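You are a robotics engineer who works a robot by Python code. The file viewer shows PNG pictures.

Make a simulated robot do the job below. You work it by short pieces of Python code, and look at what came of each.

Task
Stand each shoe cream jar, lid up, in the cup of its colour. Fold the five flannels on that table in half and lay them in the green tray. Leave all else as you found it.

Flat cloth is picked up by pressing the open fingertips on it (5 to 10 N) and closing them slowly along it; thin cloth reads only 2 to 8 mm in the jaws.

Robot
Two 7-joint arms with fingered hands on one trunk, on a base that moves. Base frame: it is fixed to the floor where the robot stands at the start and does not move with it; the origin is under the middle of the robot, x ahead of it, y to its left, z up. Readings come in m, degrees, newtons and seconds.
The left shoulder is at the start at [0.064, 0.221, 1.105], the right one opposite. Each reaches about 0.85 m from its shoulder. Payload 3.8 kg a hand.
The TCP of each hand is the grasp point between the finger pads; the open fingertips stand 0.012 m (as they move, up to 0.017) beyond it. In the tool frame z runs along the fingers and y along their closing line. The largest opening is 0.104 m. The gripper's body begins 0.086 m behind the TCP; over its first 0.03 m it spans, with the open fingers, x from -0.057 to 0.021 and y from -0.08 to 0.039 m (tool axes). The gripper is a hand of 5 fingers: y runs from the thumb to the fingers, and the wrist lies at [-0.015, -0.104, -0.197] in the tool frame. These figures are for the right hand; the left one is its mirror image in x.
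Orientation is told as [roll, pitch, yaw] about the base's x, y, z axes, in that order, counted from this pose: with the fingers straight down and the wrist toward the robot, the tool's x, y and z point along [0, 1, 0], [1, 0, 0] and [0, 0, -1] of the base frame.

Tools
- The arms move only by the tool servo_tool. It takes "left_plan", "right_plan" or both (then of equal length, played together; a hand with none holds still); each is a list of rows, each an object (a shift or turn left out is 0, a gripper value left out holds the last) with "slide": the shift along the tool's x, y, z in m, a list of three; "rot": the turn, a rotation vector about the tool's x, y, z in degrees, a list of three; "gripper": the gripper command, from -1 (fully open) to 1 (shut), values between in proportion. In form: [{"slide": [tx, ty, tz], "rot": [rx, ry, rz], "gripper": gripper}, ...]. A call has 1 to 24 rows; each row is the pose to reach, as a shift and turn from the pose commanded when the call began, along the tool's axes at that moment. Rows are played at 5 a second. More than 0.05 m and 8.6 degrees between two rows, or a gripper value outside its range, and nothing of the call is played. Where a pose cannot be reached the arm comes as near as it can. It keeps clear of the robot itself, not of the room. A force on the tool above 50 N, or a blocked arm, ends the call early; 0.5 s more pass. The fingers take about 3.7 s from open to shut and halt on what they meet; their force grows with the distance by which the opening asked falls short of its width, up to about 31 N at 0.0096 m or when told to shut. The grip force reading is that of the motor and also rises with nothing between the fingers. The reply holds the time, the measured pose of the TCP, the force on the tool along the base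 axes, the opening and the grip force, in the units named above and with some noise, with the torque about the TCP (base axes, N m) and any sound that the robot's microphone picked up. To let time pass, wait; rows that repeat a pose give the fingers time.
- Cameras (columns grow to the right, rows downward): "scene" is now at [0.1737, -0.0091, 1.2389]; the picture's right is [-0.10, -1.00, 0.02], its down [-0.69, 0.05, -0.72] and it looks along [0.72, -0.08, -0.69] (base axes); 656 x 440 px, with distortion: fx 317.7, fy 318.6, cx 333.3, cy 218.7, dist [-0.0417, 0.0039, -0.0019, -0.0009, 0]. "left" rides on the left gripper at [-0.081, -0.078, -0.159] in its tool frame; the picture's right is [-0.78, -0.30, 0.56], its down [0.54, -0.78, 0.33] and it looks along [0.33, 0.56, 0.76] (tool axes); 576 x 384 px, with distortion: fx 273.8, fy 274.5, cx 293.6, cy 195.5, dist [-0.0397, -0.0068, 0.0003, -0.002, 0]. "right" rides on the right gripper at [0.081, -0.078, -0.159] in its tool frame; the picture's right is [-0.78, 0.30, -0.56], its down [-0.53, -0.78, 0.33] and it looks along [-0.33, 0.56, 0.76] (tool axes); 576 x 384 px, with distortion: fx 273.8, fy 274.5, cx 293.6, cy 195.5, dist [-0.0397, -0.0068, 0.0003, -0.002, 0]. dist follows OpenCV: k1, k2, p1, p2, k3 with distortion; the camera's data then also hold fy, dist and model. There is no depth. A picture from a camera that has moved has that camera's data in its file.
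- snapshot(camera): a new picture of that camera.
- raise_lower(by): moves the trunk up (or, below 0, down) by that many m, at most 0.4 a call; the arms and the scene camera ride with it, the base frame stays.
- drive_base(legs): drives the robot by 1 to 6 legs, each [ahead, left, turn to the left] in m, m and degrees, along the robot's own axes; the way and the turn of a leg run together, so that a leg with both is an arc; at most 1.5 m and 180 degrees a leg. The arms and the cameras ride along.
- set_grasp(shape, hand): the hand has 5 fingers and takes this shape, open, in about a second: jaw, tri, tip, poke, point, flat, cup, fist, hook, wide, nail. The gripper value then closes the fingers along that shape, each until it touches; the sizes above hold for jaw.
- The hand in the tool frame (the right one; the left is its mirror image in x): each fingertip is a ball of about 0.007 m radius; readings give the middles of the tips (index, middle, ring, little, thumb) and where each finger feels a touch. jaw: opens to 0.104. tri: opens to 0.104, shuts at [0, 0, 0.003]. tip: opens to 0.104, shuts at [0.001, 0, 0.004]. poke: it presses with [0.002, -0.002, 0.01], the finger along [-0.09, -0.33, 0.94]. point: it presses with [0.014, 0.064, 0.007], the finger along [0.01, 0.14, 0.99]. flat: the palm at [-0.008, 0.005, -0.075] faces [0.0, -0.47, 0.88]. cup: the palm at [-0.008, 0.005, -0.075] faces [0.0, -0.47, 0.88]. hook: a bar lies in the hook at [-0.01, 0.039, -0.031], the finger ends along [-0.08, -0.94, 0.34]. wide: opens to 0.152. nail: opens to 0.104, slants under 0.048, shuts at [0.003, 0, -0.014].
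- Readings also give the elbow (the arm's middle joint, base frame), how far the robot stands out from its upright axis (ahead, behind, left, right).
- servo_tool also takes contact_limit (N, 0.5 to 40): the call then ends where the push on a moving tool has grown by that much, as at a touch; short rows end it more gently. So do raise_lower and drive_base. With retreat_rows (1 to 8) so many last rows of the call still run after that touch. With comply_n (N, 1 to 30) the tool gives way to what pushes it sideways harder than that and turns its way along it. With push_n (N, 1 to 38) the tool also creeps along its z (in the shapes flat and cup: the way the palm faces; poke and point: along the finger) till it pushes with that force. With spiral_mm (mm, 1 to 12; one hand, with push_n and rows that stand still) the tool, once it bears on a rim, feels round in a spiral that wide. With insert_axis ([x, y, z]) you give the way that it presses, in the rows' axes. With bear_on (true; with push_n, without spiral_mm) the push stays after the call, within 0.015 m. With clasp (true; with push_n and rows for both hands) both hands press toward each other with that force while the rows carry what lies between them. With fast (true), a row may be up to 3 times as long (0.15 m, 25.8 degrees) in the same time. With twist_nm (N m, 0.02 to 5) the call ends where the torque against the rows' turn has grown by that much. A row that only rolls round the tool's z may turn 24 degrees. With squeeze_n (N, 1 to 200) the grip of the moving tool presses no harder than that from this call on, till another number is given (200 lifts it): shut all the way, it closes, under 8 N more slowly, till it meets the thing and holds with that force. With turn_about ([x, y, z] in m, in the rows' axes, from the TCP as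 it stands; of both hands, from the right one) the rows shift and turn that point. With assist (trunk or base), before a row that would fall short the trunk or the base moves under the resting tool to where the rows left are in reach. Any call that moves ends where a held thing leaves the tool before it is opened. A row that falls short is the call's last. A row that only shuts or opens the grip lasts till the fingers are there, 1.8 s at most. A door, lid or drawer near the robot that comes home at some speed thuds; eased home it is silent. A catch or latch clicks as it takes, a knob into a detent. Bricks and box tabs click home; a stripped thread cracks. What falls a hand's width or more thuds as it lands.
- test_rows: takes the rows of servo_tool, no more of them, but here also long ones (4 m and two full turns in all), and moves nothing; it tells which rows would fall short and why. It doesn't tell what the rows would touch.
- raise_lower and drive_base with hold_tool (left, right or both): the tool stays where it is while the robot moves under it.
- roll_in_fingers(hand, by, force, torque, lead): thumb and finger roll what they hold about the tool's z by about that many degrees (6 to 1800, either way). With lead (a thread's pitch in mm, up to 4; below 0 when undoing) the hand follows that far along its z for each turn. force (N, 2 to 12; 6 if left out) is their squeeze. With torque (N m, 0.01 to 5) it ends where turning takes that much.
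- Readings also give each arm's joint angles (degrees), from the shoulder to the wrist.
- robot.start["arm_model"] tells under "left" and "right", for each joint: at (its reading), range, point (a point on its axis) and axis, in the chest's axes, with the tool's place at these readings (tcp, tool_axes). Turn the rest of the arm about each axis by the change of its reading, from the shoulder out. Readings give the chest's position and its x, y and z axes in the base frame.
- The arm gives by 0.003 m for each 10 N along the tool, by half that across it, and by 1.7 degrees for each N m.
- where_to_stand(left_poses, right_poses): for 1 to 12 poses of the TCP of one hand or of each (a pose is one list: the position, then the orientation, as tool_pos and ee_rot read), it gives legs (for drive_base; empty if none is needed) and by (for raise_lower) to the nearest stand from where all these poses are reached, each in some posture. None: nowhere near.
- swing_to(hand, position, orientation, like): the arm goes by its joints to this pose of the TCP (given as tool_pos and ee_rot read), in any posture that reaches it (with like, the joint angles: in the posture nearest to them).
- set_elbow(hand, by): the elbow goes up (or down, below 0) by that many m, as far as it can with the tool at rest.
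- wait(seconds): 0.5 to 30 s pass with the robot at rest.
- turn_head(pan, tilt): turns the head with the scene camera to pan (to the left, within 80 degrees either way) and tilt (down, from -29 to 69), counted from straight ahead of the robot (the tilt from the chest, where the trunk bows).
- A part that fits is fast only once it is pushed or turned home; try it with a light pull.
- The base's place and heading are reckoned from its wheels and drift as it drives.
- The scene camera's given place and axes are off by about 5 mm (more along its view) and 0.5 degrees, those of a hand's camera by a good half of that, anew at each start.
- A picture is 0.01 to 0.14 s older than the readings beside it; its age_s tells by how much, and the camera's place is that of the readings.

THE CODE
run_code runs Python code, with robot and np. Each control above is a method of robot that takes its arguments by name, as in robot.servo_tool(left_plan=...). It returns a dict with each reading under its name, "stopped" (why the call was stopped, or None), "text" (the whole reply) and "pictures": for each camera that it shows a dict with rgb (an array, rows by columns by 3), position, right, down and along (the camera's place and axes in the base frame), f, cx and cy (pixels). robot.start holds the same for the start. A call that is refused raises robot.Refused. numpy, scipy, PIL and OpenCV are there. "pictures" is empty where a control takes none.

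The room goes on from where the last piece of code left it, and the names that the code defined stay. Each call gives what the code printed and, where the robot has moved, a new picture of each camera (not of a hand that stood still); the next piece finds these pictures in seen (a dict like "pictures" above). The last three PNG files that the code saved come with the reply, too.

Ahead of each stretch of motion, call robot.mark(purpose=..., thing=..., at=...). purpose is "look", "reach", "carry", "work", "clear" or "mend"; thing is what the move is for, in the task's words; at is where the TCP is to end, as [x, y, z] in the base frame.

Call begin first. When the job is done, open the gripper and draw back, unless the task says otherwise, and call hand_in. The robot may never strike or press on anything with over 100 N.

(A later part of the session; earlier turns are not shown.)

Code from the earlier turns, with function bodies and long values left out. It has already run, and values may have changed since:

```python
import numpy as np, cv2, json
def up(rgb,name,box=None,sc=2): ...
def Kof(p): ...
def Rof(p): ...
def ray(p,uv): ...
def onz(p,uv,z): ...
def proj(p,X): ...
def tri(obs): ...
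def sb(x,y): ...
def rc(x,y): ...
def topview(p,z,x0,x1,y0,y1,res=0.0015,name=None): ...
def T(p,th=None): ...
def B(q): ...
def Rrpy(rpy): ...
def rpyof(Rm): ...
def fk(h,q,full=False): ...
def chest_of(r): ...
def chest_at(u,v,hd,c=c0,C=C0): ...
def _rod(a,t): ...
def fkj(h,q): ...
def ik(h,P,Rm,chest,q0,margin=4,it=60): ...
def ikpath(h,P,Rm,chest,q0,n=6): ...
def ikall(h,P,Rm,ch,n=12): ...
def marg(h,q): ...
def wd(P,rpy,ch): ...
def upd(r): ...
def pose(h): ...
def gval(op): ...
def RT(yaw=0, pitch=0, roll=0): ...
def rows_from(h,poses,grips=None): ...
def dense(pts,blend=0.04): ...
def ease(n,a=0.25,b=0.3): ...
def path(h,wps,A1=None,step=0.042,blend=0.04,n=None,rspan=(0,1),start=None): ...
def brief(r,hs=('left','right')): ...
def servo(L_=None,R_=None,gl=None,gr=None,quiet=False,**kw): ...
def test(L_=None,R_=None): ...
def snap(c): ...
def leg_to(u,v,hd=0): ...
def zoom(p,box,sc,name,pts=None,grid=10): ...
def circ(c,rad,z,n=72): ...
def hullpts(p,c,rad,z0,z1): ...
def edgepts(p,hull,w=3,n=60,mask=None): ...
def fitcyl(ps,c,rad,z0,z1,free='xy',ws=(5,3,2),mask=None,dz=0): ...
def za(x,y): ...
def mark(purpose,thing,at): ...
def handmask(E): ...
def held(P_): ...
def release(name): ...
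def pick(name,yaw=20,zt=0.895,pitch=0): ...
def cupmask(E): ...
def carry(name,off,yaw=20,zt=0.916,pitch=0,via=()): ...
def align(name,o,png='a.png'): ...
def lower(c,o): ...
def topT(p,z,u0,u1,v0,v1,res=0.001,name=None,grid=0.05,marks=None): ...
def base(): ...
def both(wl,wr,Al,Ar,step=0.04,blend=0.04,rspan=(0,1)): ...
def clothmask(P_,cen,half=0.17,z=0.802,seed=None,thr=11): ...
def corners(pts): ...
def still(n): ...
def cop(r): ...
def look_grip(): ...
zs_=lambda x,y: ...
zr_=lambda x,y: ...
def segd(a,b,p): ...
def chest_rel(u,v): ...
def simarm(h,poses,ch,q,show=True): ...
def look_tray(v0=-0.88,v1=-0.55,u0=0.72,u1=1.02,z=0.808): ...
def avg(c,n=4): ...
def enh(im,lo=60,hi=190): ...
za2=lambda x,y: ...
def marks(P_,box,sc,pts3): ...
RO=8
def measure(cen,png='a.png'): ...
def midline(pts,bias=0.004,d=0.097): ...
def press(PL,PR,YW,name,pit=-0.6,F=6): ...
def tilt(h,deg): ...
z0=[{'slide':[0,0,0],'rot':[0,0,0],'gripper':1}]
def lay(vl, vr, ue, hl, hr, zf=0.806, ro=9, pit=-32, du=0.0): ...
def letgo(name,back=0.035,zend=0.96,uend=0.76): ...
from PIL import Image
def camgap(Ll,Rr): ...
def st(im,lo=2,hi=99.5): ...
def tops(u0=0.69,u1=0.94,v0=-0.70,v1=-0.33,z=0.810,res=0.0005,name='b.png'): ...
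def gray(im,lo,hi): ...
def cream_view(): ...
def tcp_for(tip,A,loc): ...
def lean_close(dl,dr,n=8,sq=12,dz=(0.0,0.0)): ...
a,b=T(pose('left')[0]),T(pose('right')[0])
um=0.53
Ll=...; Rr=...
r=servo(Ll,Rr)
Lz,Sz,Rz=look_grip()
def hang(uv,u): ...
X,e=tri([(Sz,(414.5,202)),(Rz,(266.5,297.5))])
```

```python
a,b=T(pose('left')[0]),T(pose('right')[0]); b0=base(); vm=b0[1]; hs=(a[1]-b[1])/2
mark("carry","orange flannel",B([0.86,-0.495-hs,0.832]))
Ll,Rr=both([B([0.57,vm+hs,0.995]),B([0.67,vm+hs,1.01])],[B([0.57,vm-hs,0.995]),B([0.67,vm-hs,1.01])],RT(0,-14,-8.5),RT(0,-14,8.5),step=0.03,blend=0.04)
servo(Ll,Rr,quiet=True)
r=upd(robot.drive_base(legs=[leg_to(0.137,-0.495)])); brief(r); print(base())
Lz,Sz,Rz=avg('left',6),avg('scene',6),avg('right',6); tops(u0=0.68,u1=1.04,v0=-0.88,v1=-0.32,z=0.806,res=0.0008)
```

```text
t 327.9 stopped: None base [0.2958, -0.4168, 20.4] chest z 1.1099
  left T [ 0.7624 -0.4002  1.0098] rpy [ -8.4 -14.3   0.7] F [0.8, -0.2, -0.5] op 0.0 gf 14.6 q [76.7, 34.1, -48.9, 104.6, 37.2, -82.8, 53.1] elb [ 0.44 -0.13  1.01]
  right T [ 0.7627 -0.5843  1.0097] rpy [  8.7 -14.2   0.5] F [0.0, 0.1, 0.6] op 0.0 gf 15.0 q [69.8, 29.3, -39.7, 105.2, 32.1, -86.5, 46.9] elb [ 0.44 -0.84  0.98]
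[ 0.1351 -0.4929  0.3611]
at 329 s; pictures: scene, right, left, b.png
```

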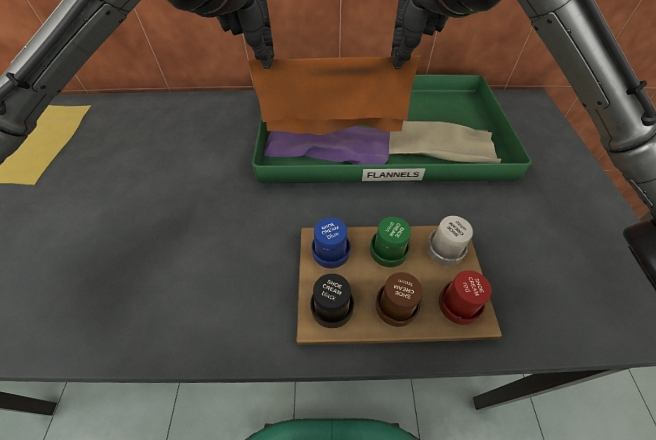

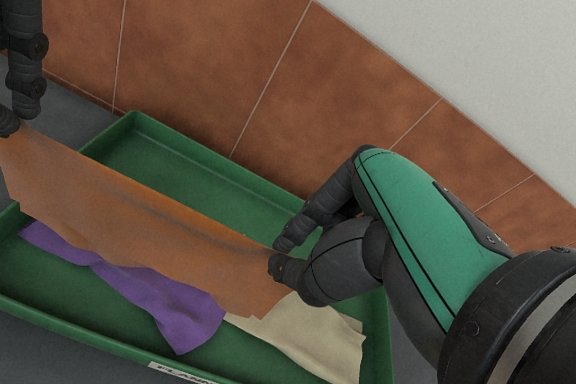

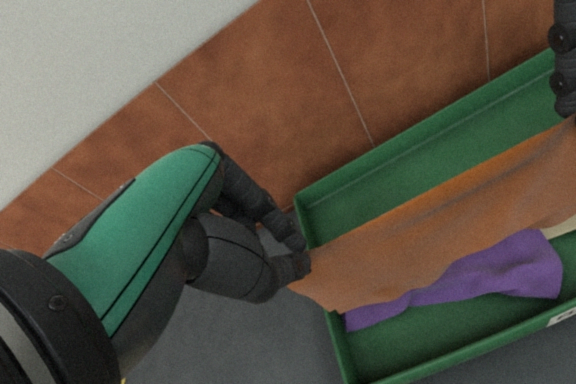

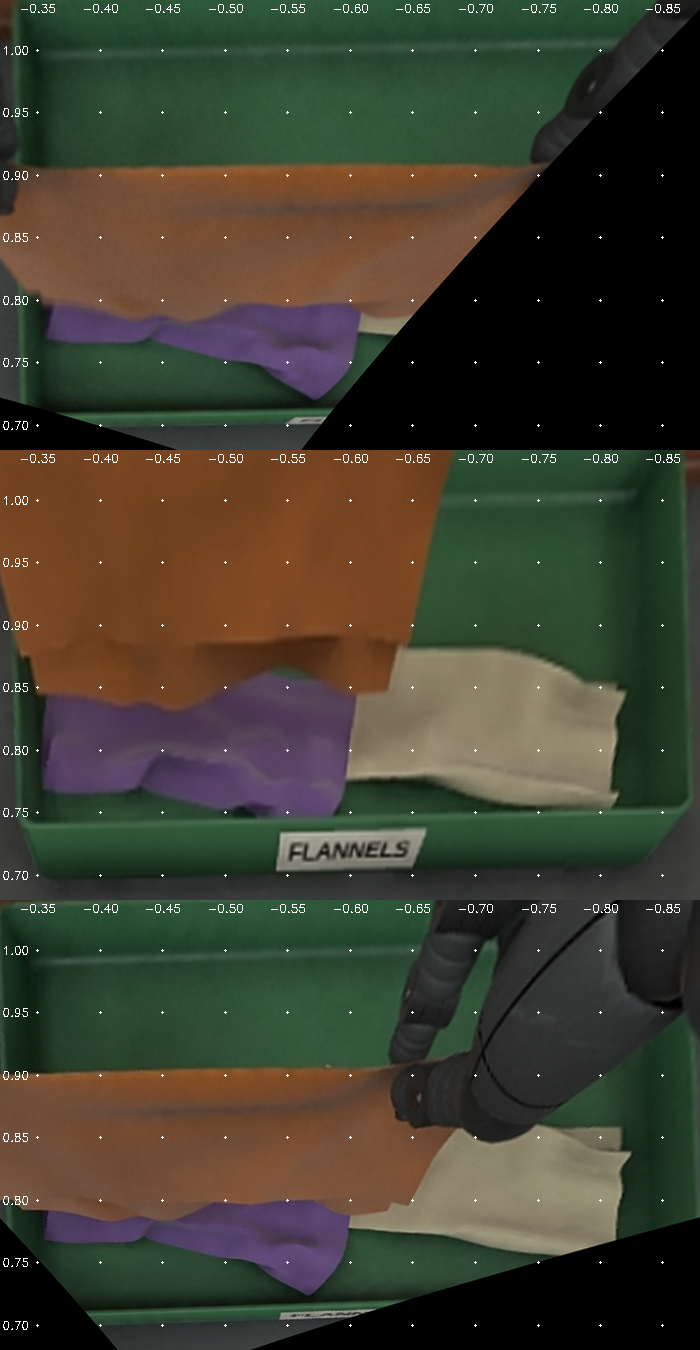

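```python
Image.fromarray(st(zoom(Sz,(235,40,435,170),6,None))).save('c.png')
Image.fromarray(np.hstack([st(zoom(Lz,(270,220,420,350),5,None)),st(zoom(Rz,(180,220,330,350),5,None))])).save('a.png')
```

```text
at 329 s; pictures: c.png, a.png
```

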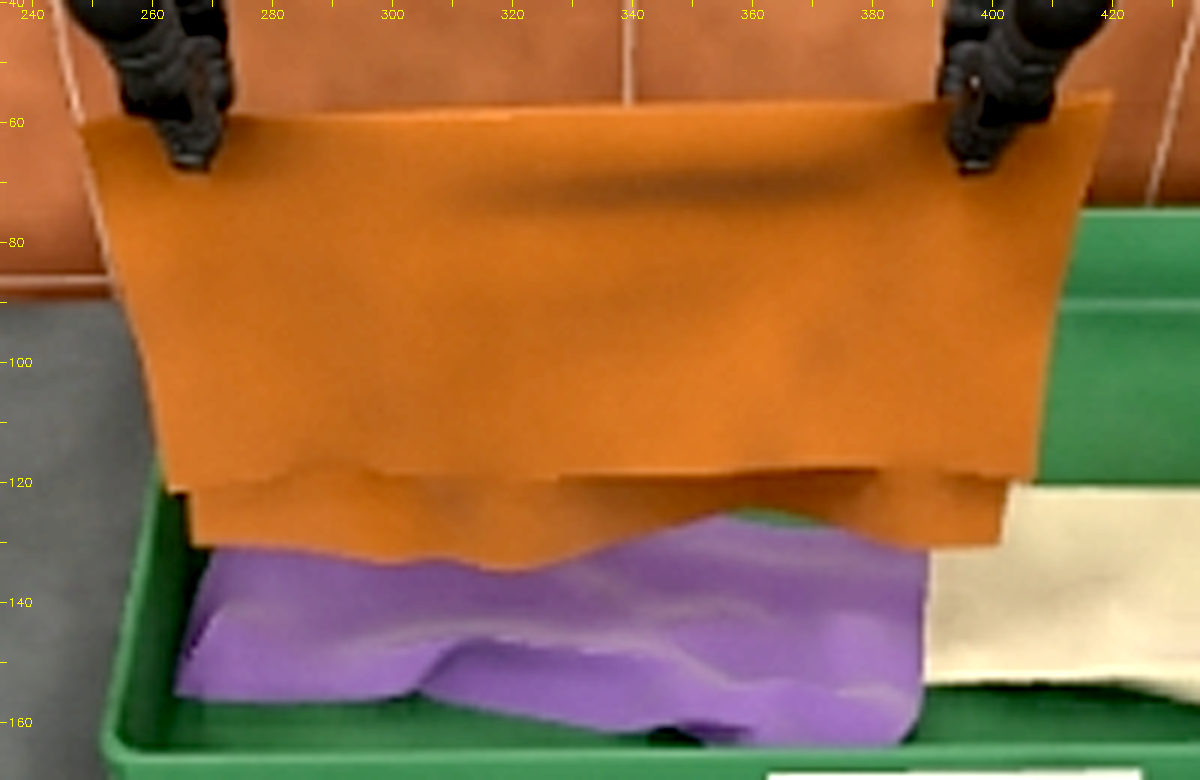

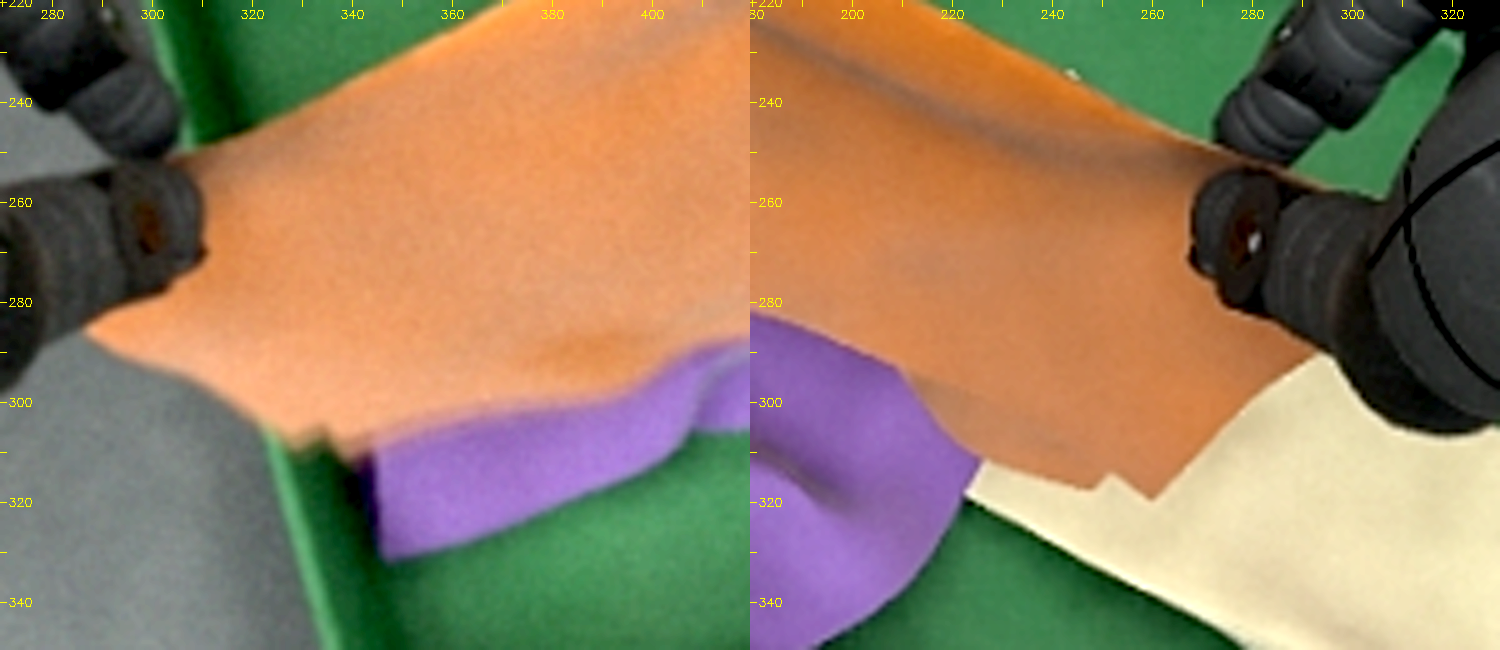

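```python
for nm,o in [('nearL',[(Sz,(262.5,121.5)),(Lz,(329,308))]),('farL',[(Sz,(266.5,130.5)),(Lz,(340,311))]),('nearR',[(Sz,(407,119.5)),(Rz,(260,319.5))]),('farR',[(Sz,(401.5,130.5)),(Rz,(248,317.5))])]:
    X,e=tri(o); print(nm,T(X),e)
print(hang((247.5,60.5),0.76),hang((420,54.5),0.76))
```

```text
nearL [ 0.7712 -0.3661  0.8818] [array([0.8, 0.2]), array([-1.2,  0.4])]
farL [ 0.7725 -0.3702  0.8615] [array([1.1, 0.2]), array([-1.7,  0.6])]
nearR [ 0.7556 -0.6137  0.8995] [array([ 0.6, -0.1]), array([-1. , -0.3])]
farR [ 0.7655 -0.6105  0.8692] [array([ 0.4, -0.1]), array([-0.6, -0.3])]
[ 0.76  -0.364  0.996] [ 0.76  -0.613  1.006]
at 329 s; pictures: none, as the robot has not moved
```

```python
def lay2(vl,vr,u0,hl,hr,zf=0.806,ro=9,pit=-32,zend=0.027,step=0.024):
    # hl,hr: (long, short) hanging lengths under each pinch; the long half touches first at u0
    def prof(h,v):
        hL,hS=h; u1=u0-0.6*(hL-hS); e=np.sqrt(hS*hS-0.022**2)
        return [B([u0,v,zf+hL+0.03]),B([u0,v,zf+hL+0.002]),B([u1,v,zf+hS]),B([u1-0.40*e,v,zf+0.72*hS]),B([u1-0.74*e,v,zf+0.45*hS]),B([u1-0.93*e,v,zf+zend])]
    Ll,Rr=both(prof(hl,vl),prof(hr,vr),RT(0,pit,-ro),RT(0,pit,ro),step=step,blend=0.02,rspan=(0,0.45))
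    print(len(Ll),'rows',T(Ll[-1][0]),T(Rr[-1][0])); tx=robot.test_rows(left_plan=rows_from('left',Ll),right_plan=rows_from('right',Rr))['text']
    if not tx.startswith('every'): print(tx[:400]); return None
    return servo(Ll,Rr)
r=lay2(-0.402,-0.586,0.970,(0.145,0.125),(0.138,0.115),zend=0.03)
if r is not None:
    Lz,Sz,Rz=look_grip(); tops(u0=0.76,u1=1.04,v0=-0.70,v1=-0.32,z=0.81,res=0.0006)
```

```text
22 rows [ 0.8436 -0.402   0.836 ] [ 0.8512 -0.586   0.836 ]
t 333.8 stopped: None base [0.2958, -0.4167, 20.4] chest z 1.1098
  left T [ 0.8431 -0.4016  0.836 ] rpy [ -9.2 -31.9   0.2] F [1.0, -0.7, 0.3] op 0.0 gf 15.6 q [54.7, 28.9, -52.3, 88.5, -0.3, -44.4, 62.9] elb [ 0.4  -0.15  0.92]
  right T [ 0.851  -0.5851  0.8362] rpy [  8.6 -32.1   0.4] F [-0.3, 0.5, 0.1] op 0.0 gf 15.0 q [50.0, 25.1, -43.9, 87.3, -0.9, -43.8, 54.8] elb [ 0.39 -0.82  0.9 ]
   > left joints allow a turn about the tool's z of: [40.0, -140.0]
   > right joints allow a turn about the tool's z of: [130.0, -40.0]
at 334 s; pictures: scene, right, left, a.png, b.png
```

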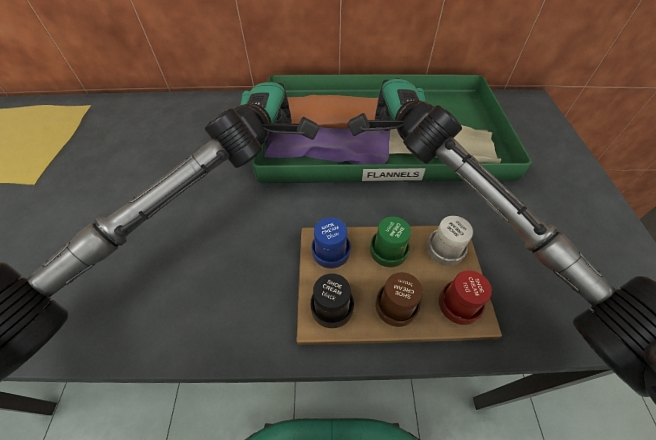

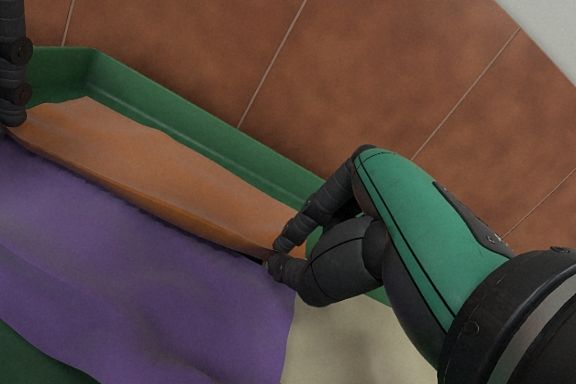

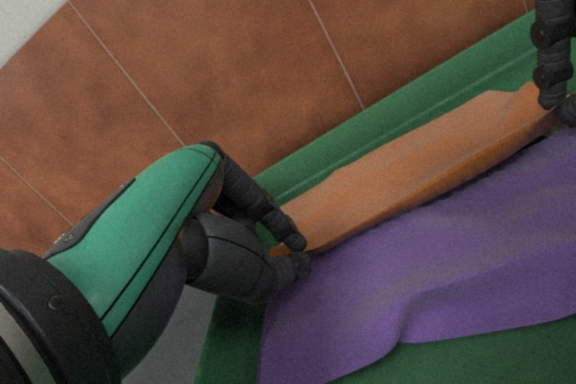

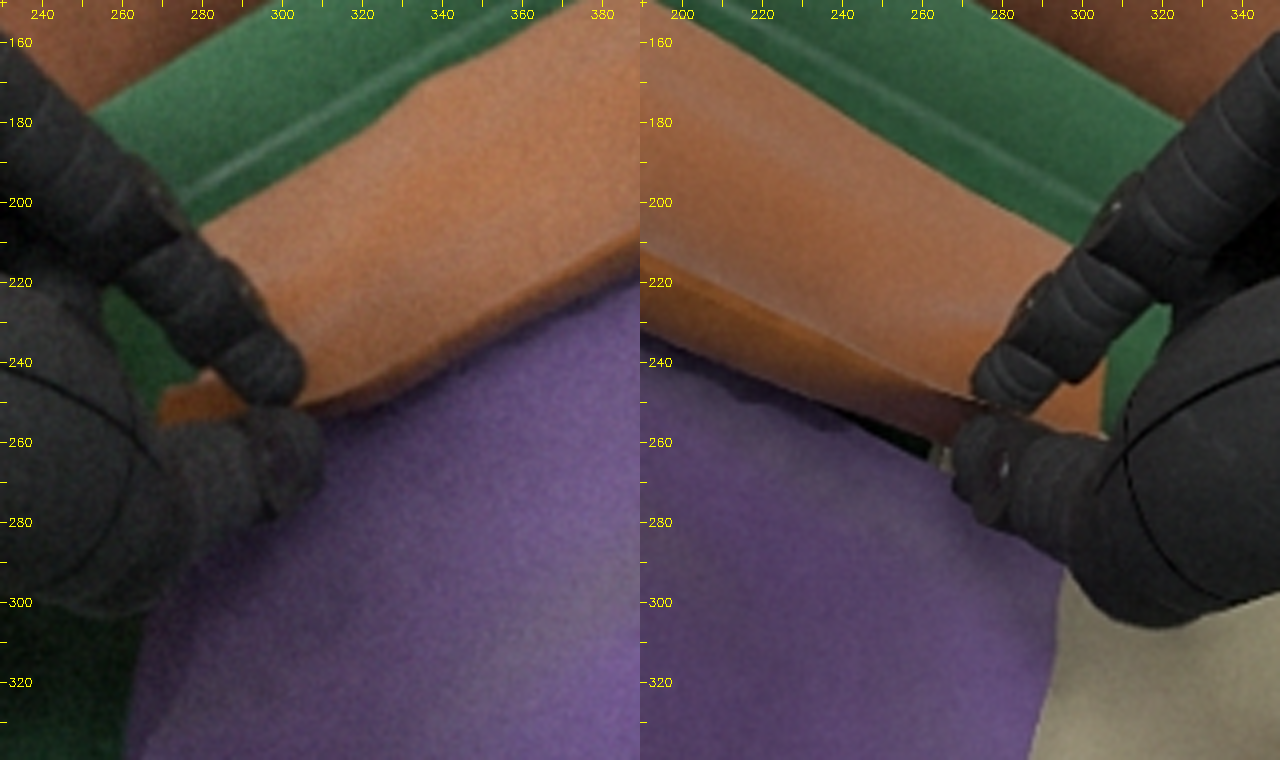

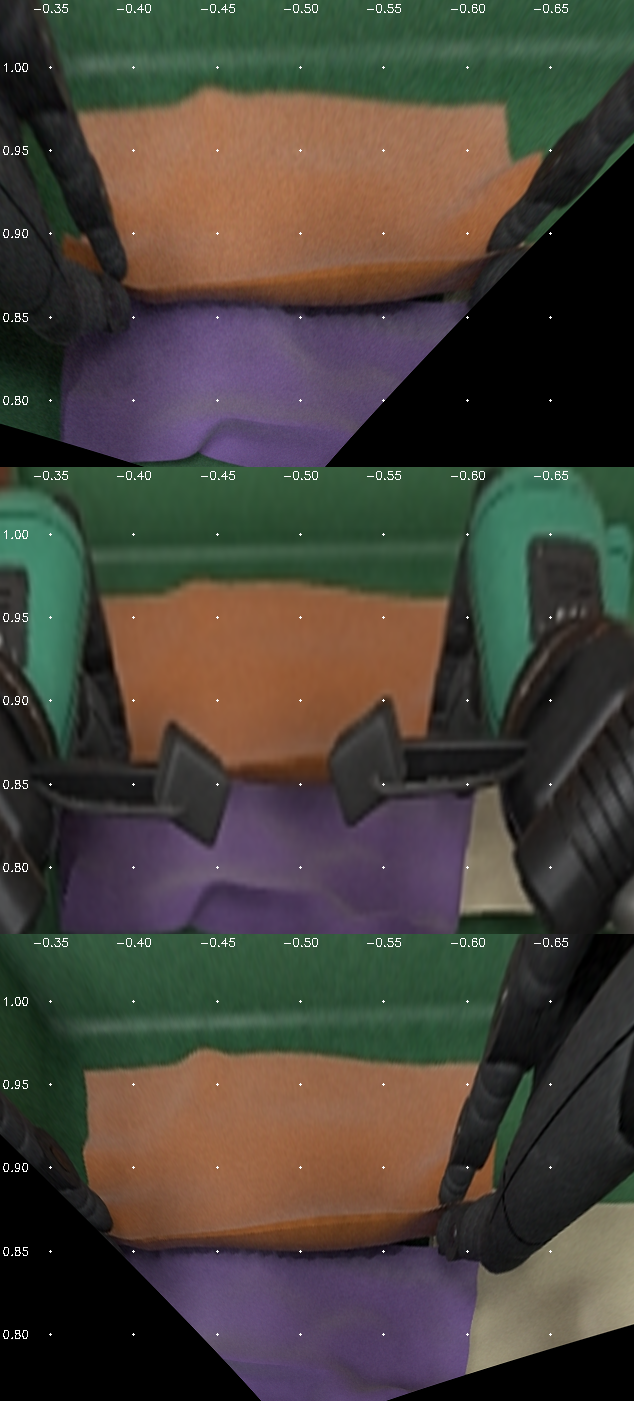

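```python
OP0=0.060
def letgo2(name,back=0.03,zend=0.97,uend=0.62,hs=0.095):
    pl_,pr_=pose('left'),pose('right'); G=gval(0.026); n=4
    a,b=T(pl_[0]),T(pr_[0]); vm=base()[1]
    mark("clear",name+" flannel",B([uend,vm-hs,zend]))
    servo([(pl_[0]+[0,0,0.002*i],pl_[1]) for i in range(1,n+1)],[(pr_[0]+[0,0,0.002*i],pr_[1]) for i in range(1,n+1)],gl=[G]*n,gr=[G]*n,quiet=True)
    def w(a,sg): return [B(a+[-back,0,0.014]),B(a+[-back-0.03,0,0.06]),B([uend+0.08,vm+sg*hs,zend-0.01]),B([uend,vm+sg*hs,zend])]
    Ll,Rr=both(w(a,1),w(b,-1),RT(0,-0.5,-RO),RT(0,-0.5,RO),step=0.032,blend=0.02,rspan=(0.25,1))
    return servo(Ll,Rr,gl=[None]*4+[gval(OP0)]*(len(Ll)-4),gr=[None]*4+[gval(OP0)]*(len(Ll)-4))
r=letgo2("orange")
Lz,Sz,Rz=avg('left',8),avg('scene',8),avg('right',8); tops(u0=0.70,u1=1.02,v0=-0.87,v1=-0.32,z=0.812,res=0.0007)
Image.fromarray(st(zoom(Sz,(245,70,515,180),5,None))).save('c.png')
```

```text
t 338.0 stopped: None base [0.2957, -0.4168, 20.4] chest z 1.1099
  left T [ 0.6199 -0.3974  0.9694] rpy [-7.9 -0.5 -0. ] F [0.6, 0.2, 0.1] op 0.0589 gf 0.0 q [64.6, 38.3, -40.7, 127.4, 45.4, -102.7, 60.9] elb [ 0.41 -0.11  0.98]
  right T [ 0.6195 -0.5874  0.97  ] rpy [ 8.2 -0.6 -0.2] F [0.1, -0.7, 0.6] op 0.0583 gf 0.1 q [59.5, 34.1, -35.1, 128.1, 40.8, -107.0, 57.7] elb [ 0.41 -0.86  0.95]
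   > left joints allow a turn about the tool's z of: [220.0, -110.0]
   > right joints allow a turn about the tool's z of: [110.0, -230.0]
at 338 s; pictures: scene, right, left, b.png, c.png
```

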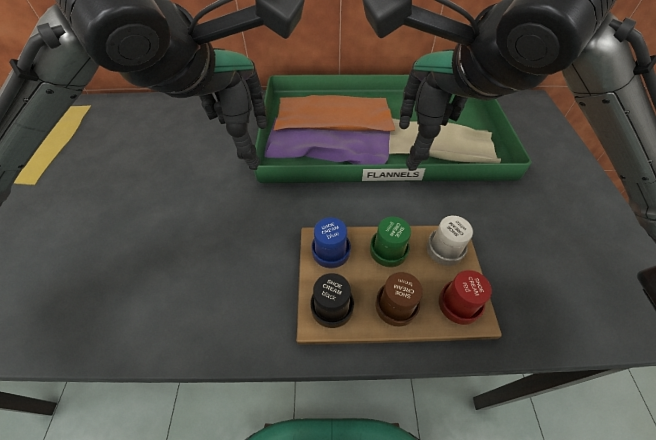

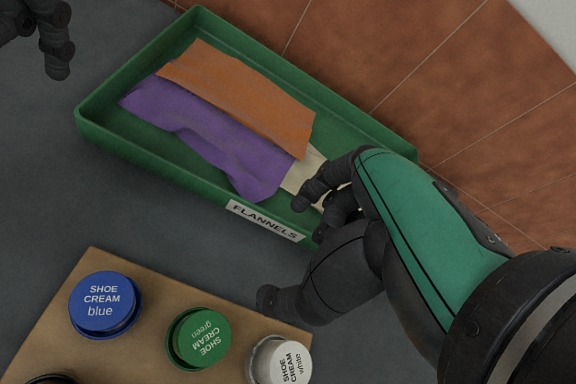

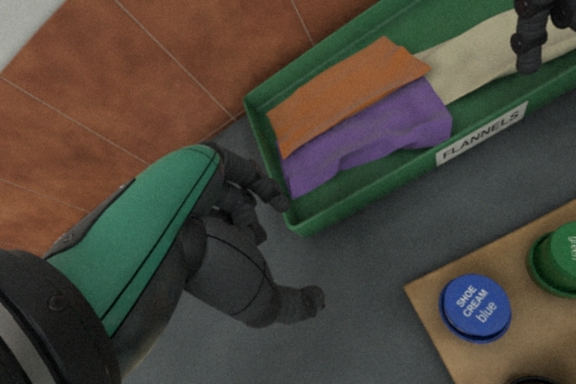

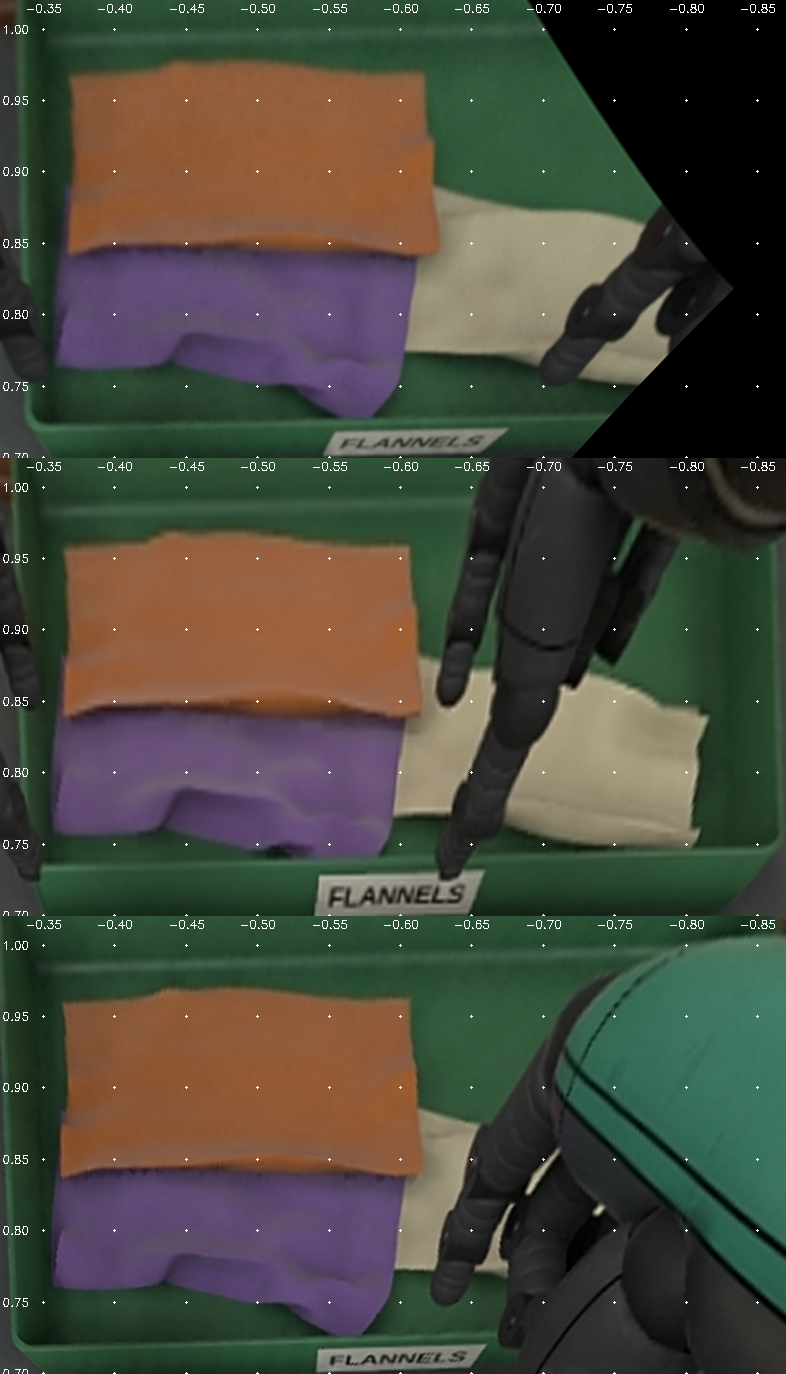

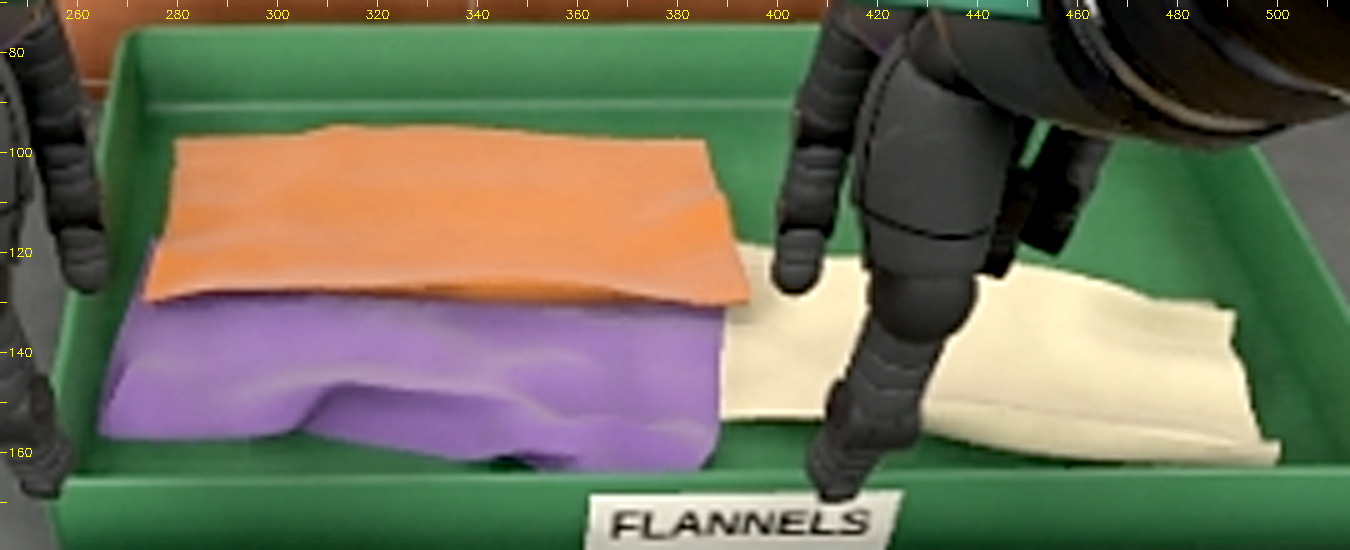

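```python
mark("reach","teal flannel",B([0.52,0.24,0.97]))
r=upd(robot.drive_base(legs=[leg_to(0.04,0.335)])); brief(r); print(base())
Lz,Sz,Rz=avg('left',6),avg('scene',6),avg('right',6)
M=measure((0.52,0.335))
```

```text
t 342.8 stopped: None base [-0.0747, 0.3341, 20.4] chest z 1.1099
  left T [0.5252 0.4377 0.9693] rpy [-8.  -0.5 -0. ] F [0.5, 0.7, 0.1] op 0.0589 gf 0.1 q [64.6, 38.3, -40.6, 127.3, 45.4, -102.7, 60.9] elb [0.31 0.73 0.98]
  right T [0.5247 0.2481 0.9701] rpy [ 8.1 -0.5 -0.1] F [-0.1, -0.3, 0.2] op 0.0583 gf 0.0 q [59.5, 34.0, -35.1, 128.1, 40.7, -107.0, 57.7] elb [ 0.31 -0.03  0.95]
[0.0443 0.3395 0.3611]
scene {'FL': array([0.6165, 0.4858]), 'FR': array([0.6338, 0.2455]), 'NL': array([0.3713, 0.4707]), 'NR': array([0.3878, 0.2298])} 60469
left {'FL': array([0.6192, 0.4852]), 'FR': array([0.6352, 0.2368]), 'NL': array([0.4308, 0.4732]), 'NR': array([0.387 , 0.2907])} 56255
right {'FL': array([0.6162, 0.4872]), 'FR': array([0.6345, 0.2442]), 'NL': array([0.3848, 0.4002]), 'NR': array([0.4255, 0.2302])} 54560
at 343 s; pictures: scene, right, left, a.png
```

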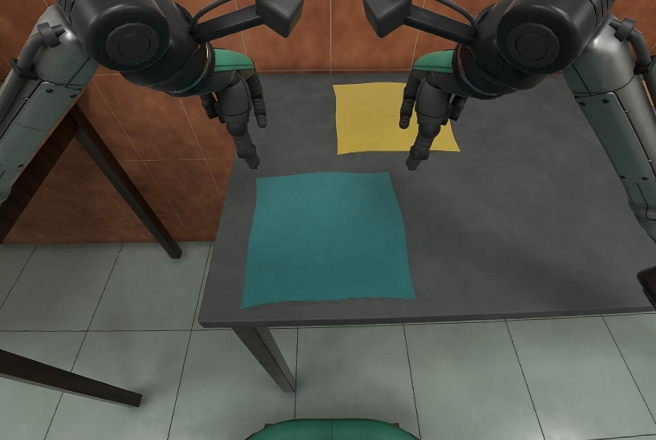

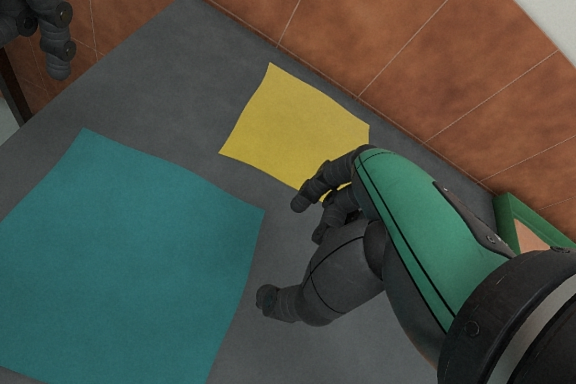

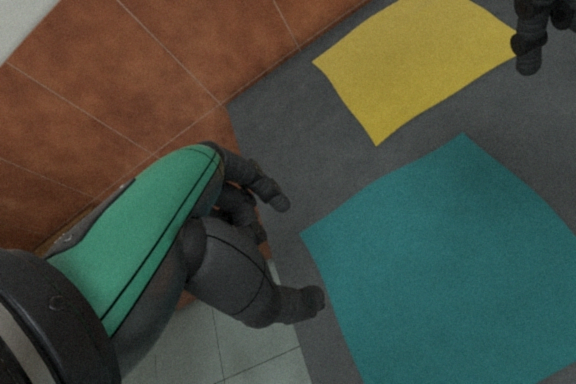

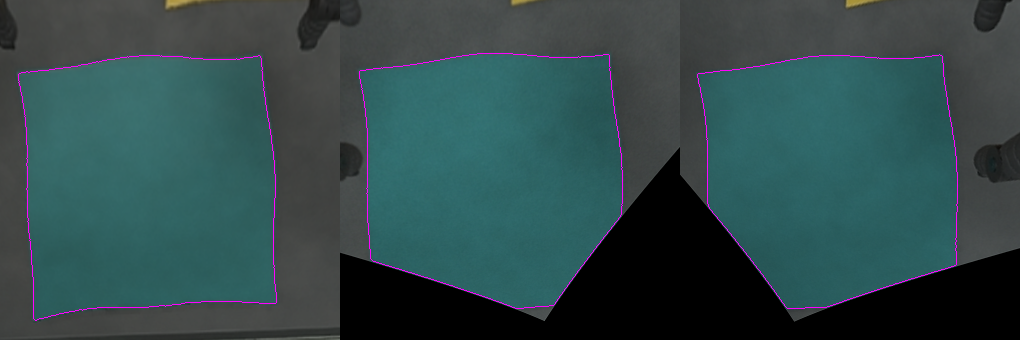

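```python
def press2(PL,PR,YW,name,pl=0.0,pr=0.45,F=8,zl=0.818,zr=0.816):
    mark("reach",name+" flannel",B([*PR,0.813]))
    Ll,Rr=both([B([*PL,0.865]),B([*PL,zl])],[B([*PR,0.865]),B([*PR,zr])],RT(YW,pl,-RO),RT(YW,pr,RO),step=0.03,rspan=(0,0.7))
    tx=robot.test_rows(left_plan=rows_from('left',Ll),right_plan=rows_from('right',Rr))['text']
    if not tx.startswith('every'): print(tx); return None
    servo(Ll,Rr,quiet=True)
    r=servo(*still(5),push_n=F); cop(r); return r
PL,PR,YW=midline(M['scene'],bias=0.003,d=0.092); PL=PL-[0,0.003]; PR=PR-[0,0.003]; print(PL,PR,YW)
r=press2(PL,PR,YW,"teal")
Lz,Sz,Rz=look_grip()
def flat_view(c): Image.fromarray(np.hstack([topT(P_,0.802,c[0]-0.16,c[0]+0.16,c[1]-0.165,c[1]+0.165,res=0.0008,marks=[T(pose('left')[0]),T(pose('right')[0])]) for P_ in (Lz,Sz,Rz)])).save('b.png')
flat_view((PL+PR)/2)
```

```text
[0.5025 0.4437] [0.5126 0.26  ] 4.023162545112881
t 346.3 stopped: None base [-0.0746, 0.3338, 20.4] chest z 1.1108
  left T [0.5028 0.4422 0.8141] rpy [-8.3 -0.1  4. ] F [-0.4, 1.8, 7.8] op 0.0597 gf 0.0 q [43.7, 45.8, -50.1, 129.8, 25.3, -85.0, 68.1] elb [0.24 0.76 0.93]
  right T [0.5127 0.2591 0.8124] rpy [ 8.  -0.1  3.8] F [0.3, -2.3, 8.7] op 0.0583 gf 0.1 q [41.0, 41.4, -46.2, 126.9, 26.2, -83.1, 58.1] elb [ 0.24 -0.06  0.91]
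   > right_touch: [-, -, -, -, [-0.0057, -0.0419, 0.0111]]
   > left joints allow a turn about the tool's z of: [240.0, -40.0]
   > right joints allow a turn about the tool's z of: [40.0, -230.0]
left F [0.241  1.8281 7.8   ] M [-0.0665  0.1094 -0.07  ] cop u,v [-0.0144 -0.0111]
right F [-0.5063 -2.2636  8.7   ] M [ 0.0615 -0.065   0.01  ] cop u,v [0.0081 0.0099]
at 346 s; pictures: scene, right, left, a.png, b.png
```

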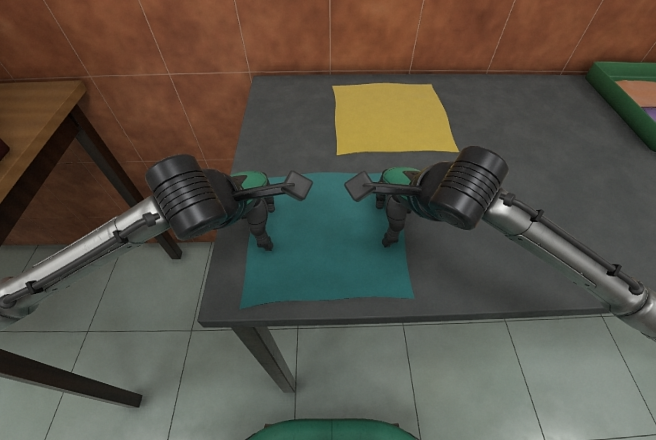

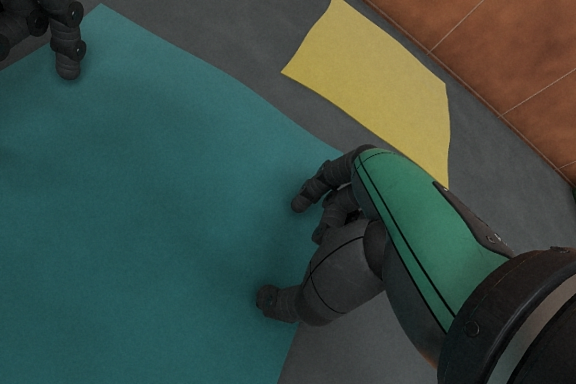

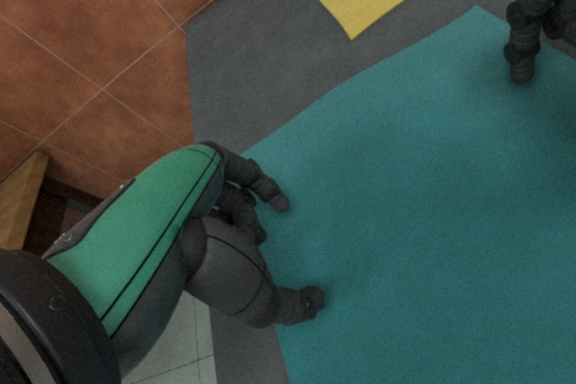

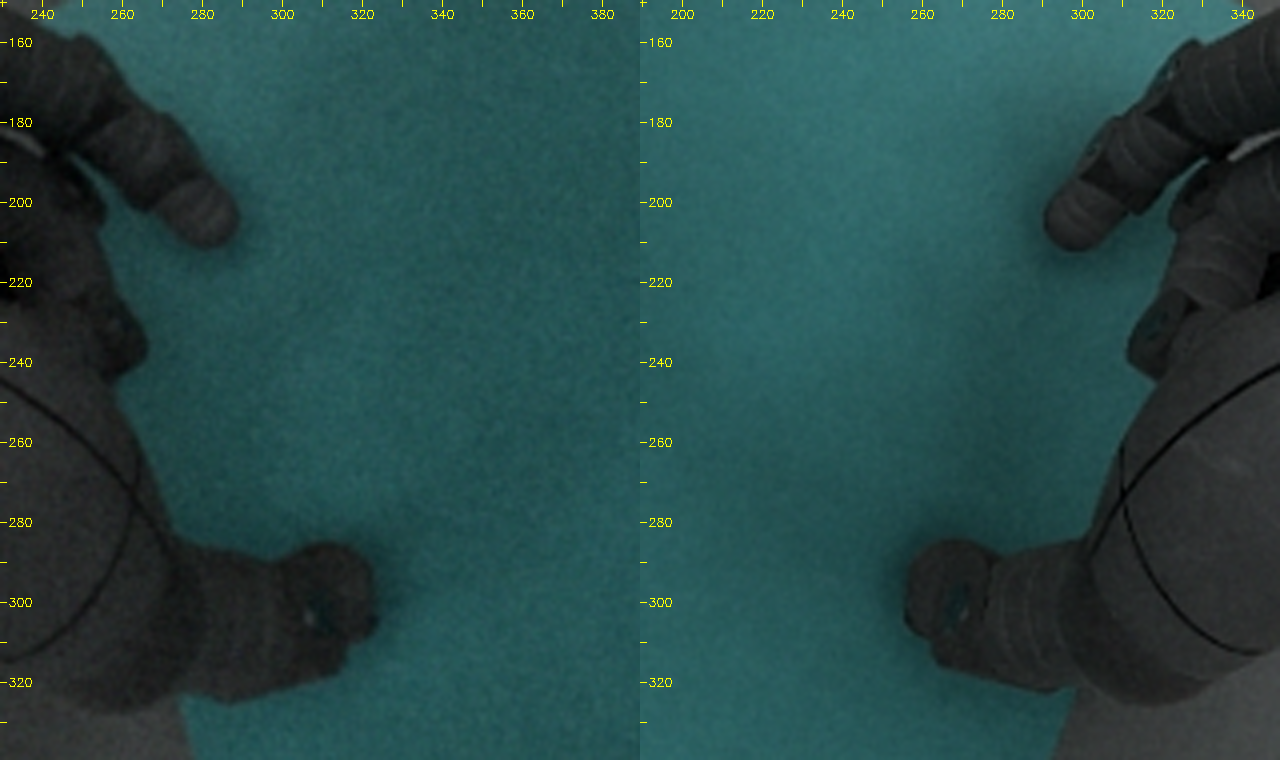

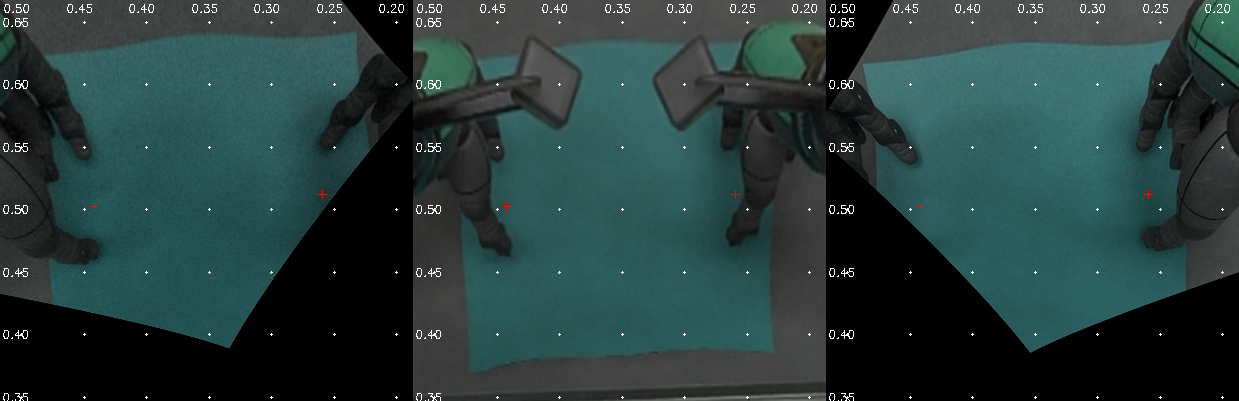

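```python
def shut_both(sq=15,n=9):
    r=upd(robot.servo_tool(left_plan=z0*n,right_plan=z0*n,squeeze_n=sq))
    for k in range(2):
        hs=[h for h in ('left','right') if r[h+'_finger_force']<8]
        print(r['stopped'],[(r[h+'_opening'],r[h+'_finger_force']) for h in ('left','right')])
        if not hs: break
        r=upd(robot.servo_tool(**{h+'_plan':z0*5 for h in hs},squeeze_n=sq))
    brief(r); cop(r); return r
mark("work","teal flannel",B([*PR,0.813]))
r=shut_both()
Lz,Sz,Rz=look_grip(); flat_view((PL+PR)/2)
```

```text
stopped in row 3 (right hand): the held thing left the tool; the commanded pose is now the measured one [(0.0159, 15.9), (0.0154, 11.3)]
t 348.3 stopped: stopped in row 3 (right hand): the held thing left the tool; the commanded pose is now the measured one base [-0.0745, 0.3339, 20.4] chest z 1.1104
  left T [0.5033 0.4422 0.814 ] rpy [-8.3 -0.1  4.1] F [1.2, 1.3, 3.0] op 0.0159 gf 15.9 q [43.7, 45.8, -50.1, 129.9, 25.2, -85.1, 68.2] elb [0.24 0.76 0.93]
  right T [0.5117 0.2601 0.8107] rpy [8.  0.2 3.9] F [-1.0, -0.7, 4.5] op 0.0154 gf 11.3 q [41.0, 41.4, -46.3, 126.9, 26.4, -83.2, 58.1] elb [ 0.24 -0.06  0.91]
   > left joints allow a turn about the tool's z of: [240.0, -40.0]
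   > right joints allow a turn about the tool's z of: [40.0, -230.0]
   > stopped in row 3 (right hand): the held thing left the tool; the commanded pose is now the measured one
left F [1.5728 0.8101 3.    ] M [-0.0726  0.0052 -0.01  ] cop u,v [-0.0075 -0.0272]
right F [-1.1793 -0.315   4.5   ] M [ 0.1136 -0.0095  0.03  ] cop u,v [0.005 0.026]
at 348 s; pictures: scene, right, left, a.png, b.png
```

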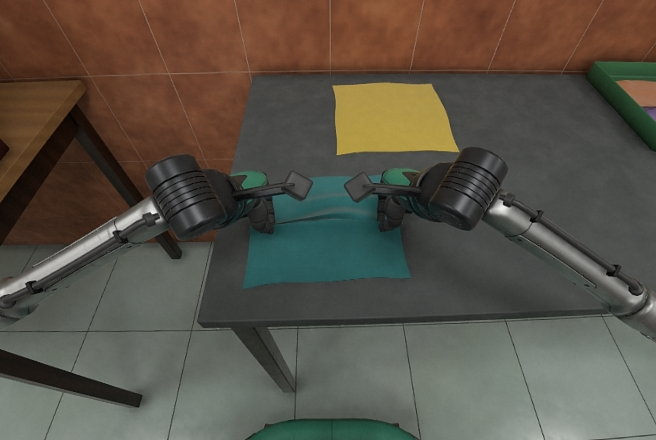

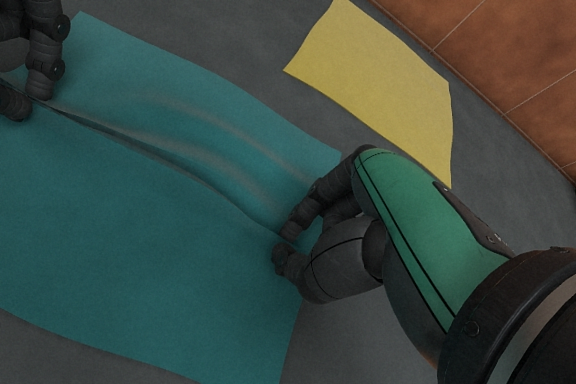

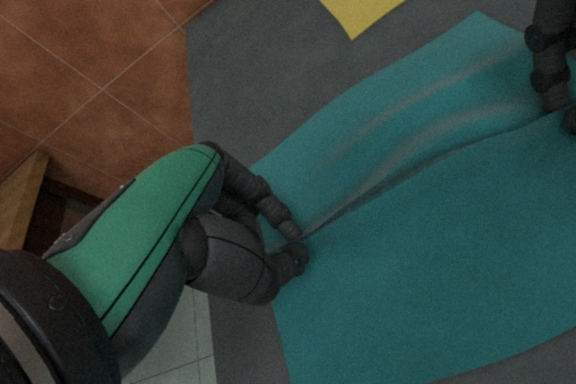

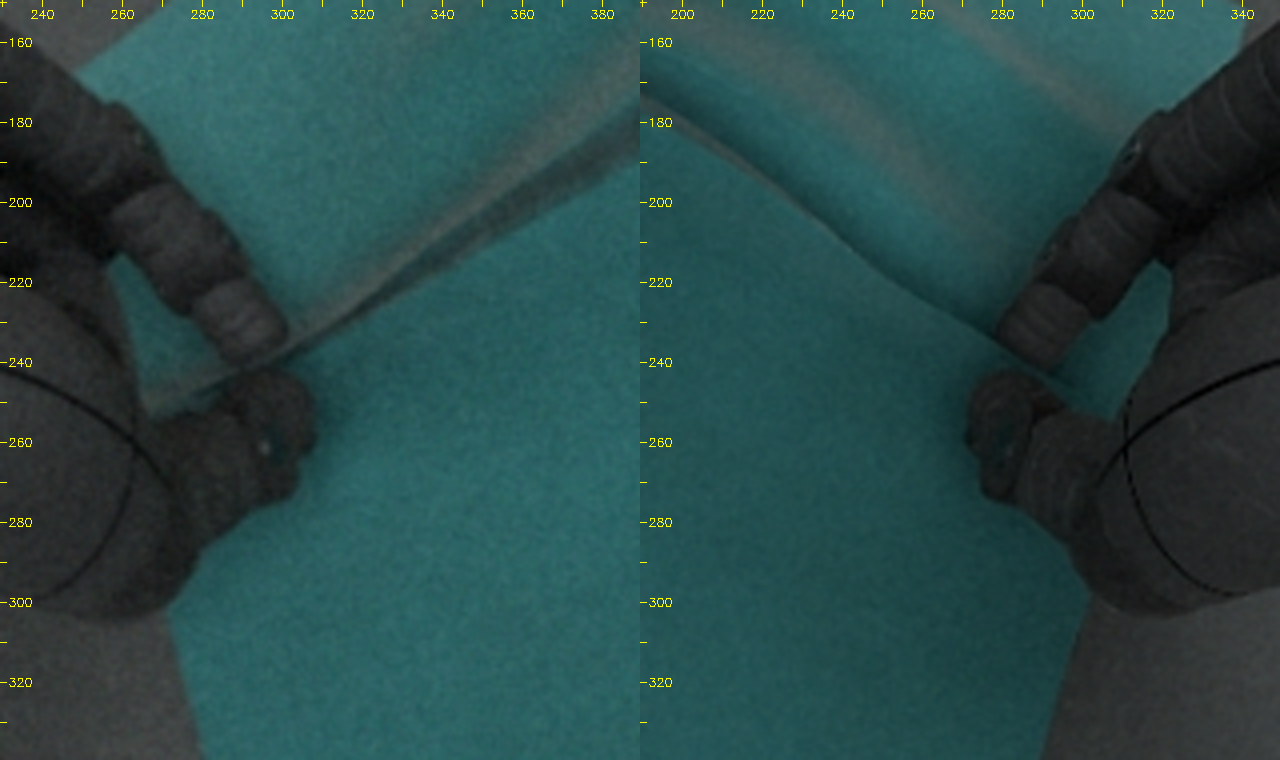

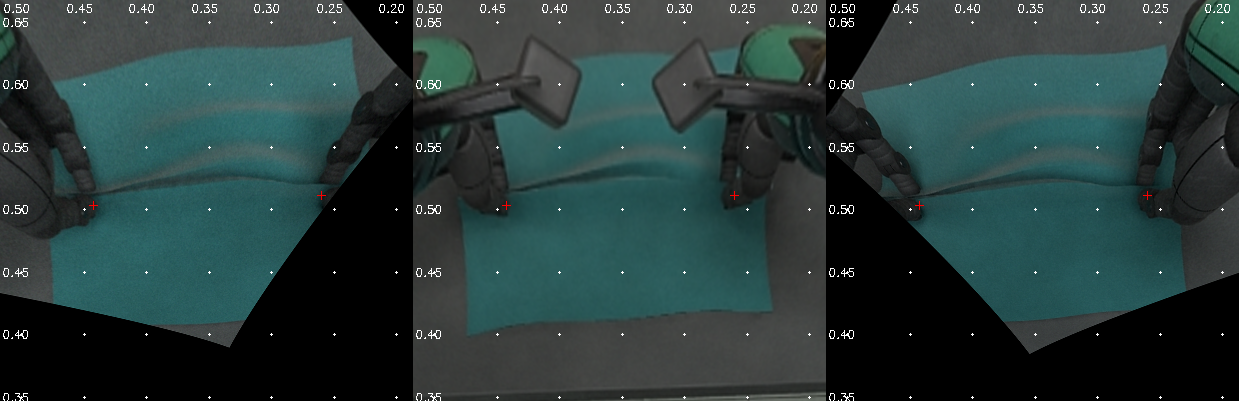

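```python
mark("mend","teal flannel",B([0.515,0.443,0.814]))
p,A=pose('left'); n=7; eu=A[:,1].copy(); eu[2]=0; eu/=np.linalg.norm(eu)
Ll=[(p+eu*0.013*(i+1)/n-[0,0,0.0005],A) for i in range(n)]
r=servo(Ll,None,gl=[gval(0.016+0.034*(i+1)/n) for i in range(n)],push_n=4); cop(r); print(r['right_opening'],r['right_finger_force'])
Lz,Sz,Rz=look_grip(); flat_view((PL+PR)/2)
Image.fromarray(np.hstack([st(zoom(Lz,(220,130,420,340),4,None)),st(zoom(Rz,(0,0,160,210),4,None))])).save('a.png')
```

```text
t 350.2 stopped: None base [-0.0745, 0.3338, 20.4] chest z 1.1105
  left T [0.515  0.4425 0.8144] rpy [-8.3  0.   4. ] F [-0.9, 0.8, 7.1] op 0.0554 gf 15.0 q [44.7, 44.8, -49.7, 127.4, 26.1, -84.3, 66.8] elb [0.24 0.75 0.93]
   > left joints allow a turn about the tool's z of: [230.0, -40.0]
left F [-0.5714  1.06    7.1   ] M [-0.0947  0.1197 -0.06  ] cop u,v [-0.016 -0.015]
right F [-1.1274  0.4112  5.3   ] M [0.0419 0.0273 0.    ] cop u,v [-0.0028  0.0071]
0.0104 15.3
at 351 s; pictures: scene, right, left, b.png, a.png
```

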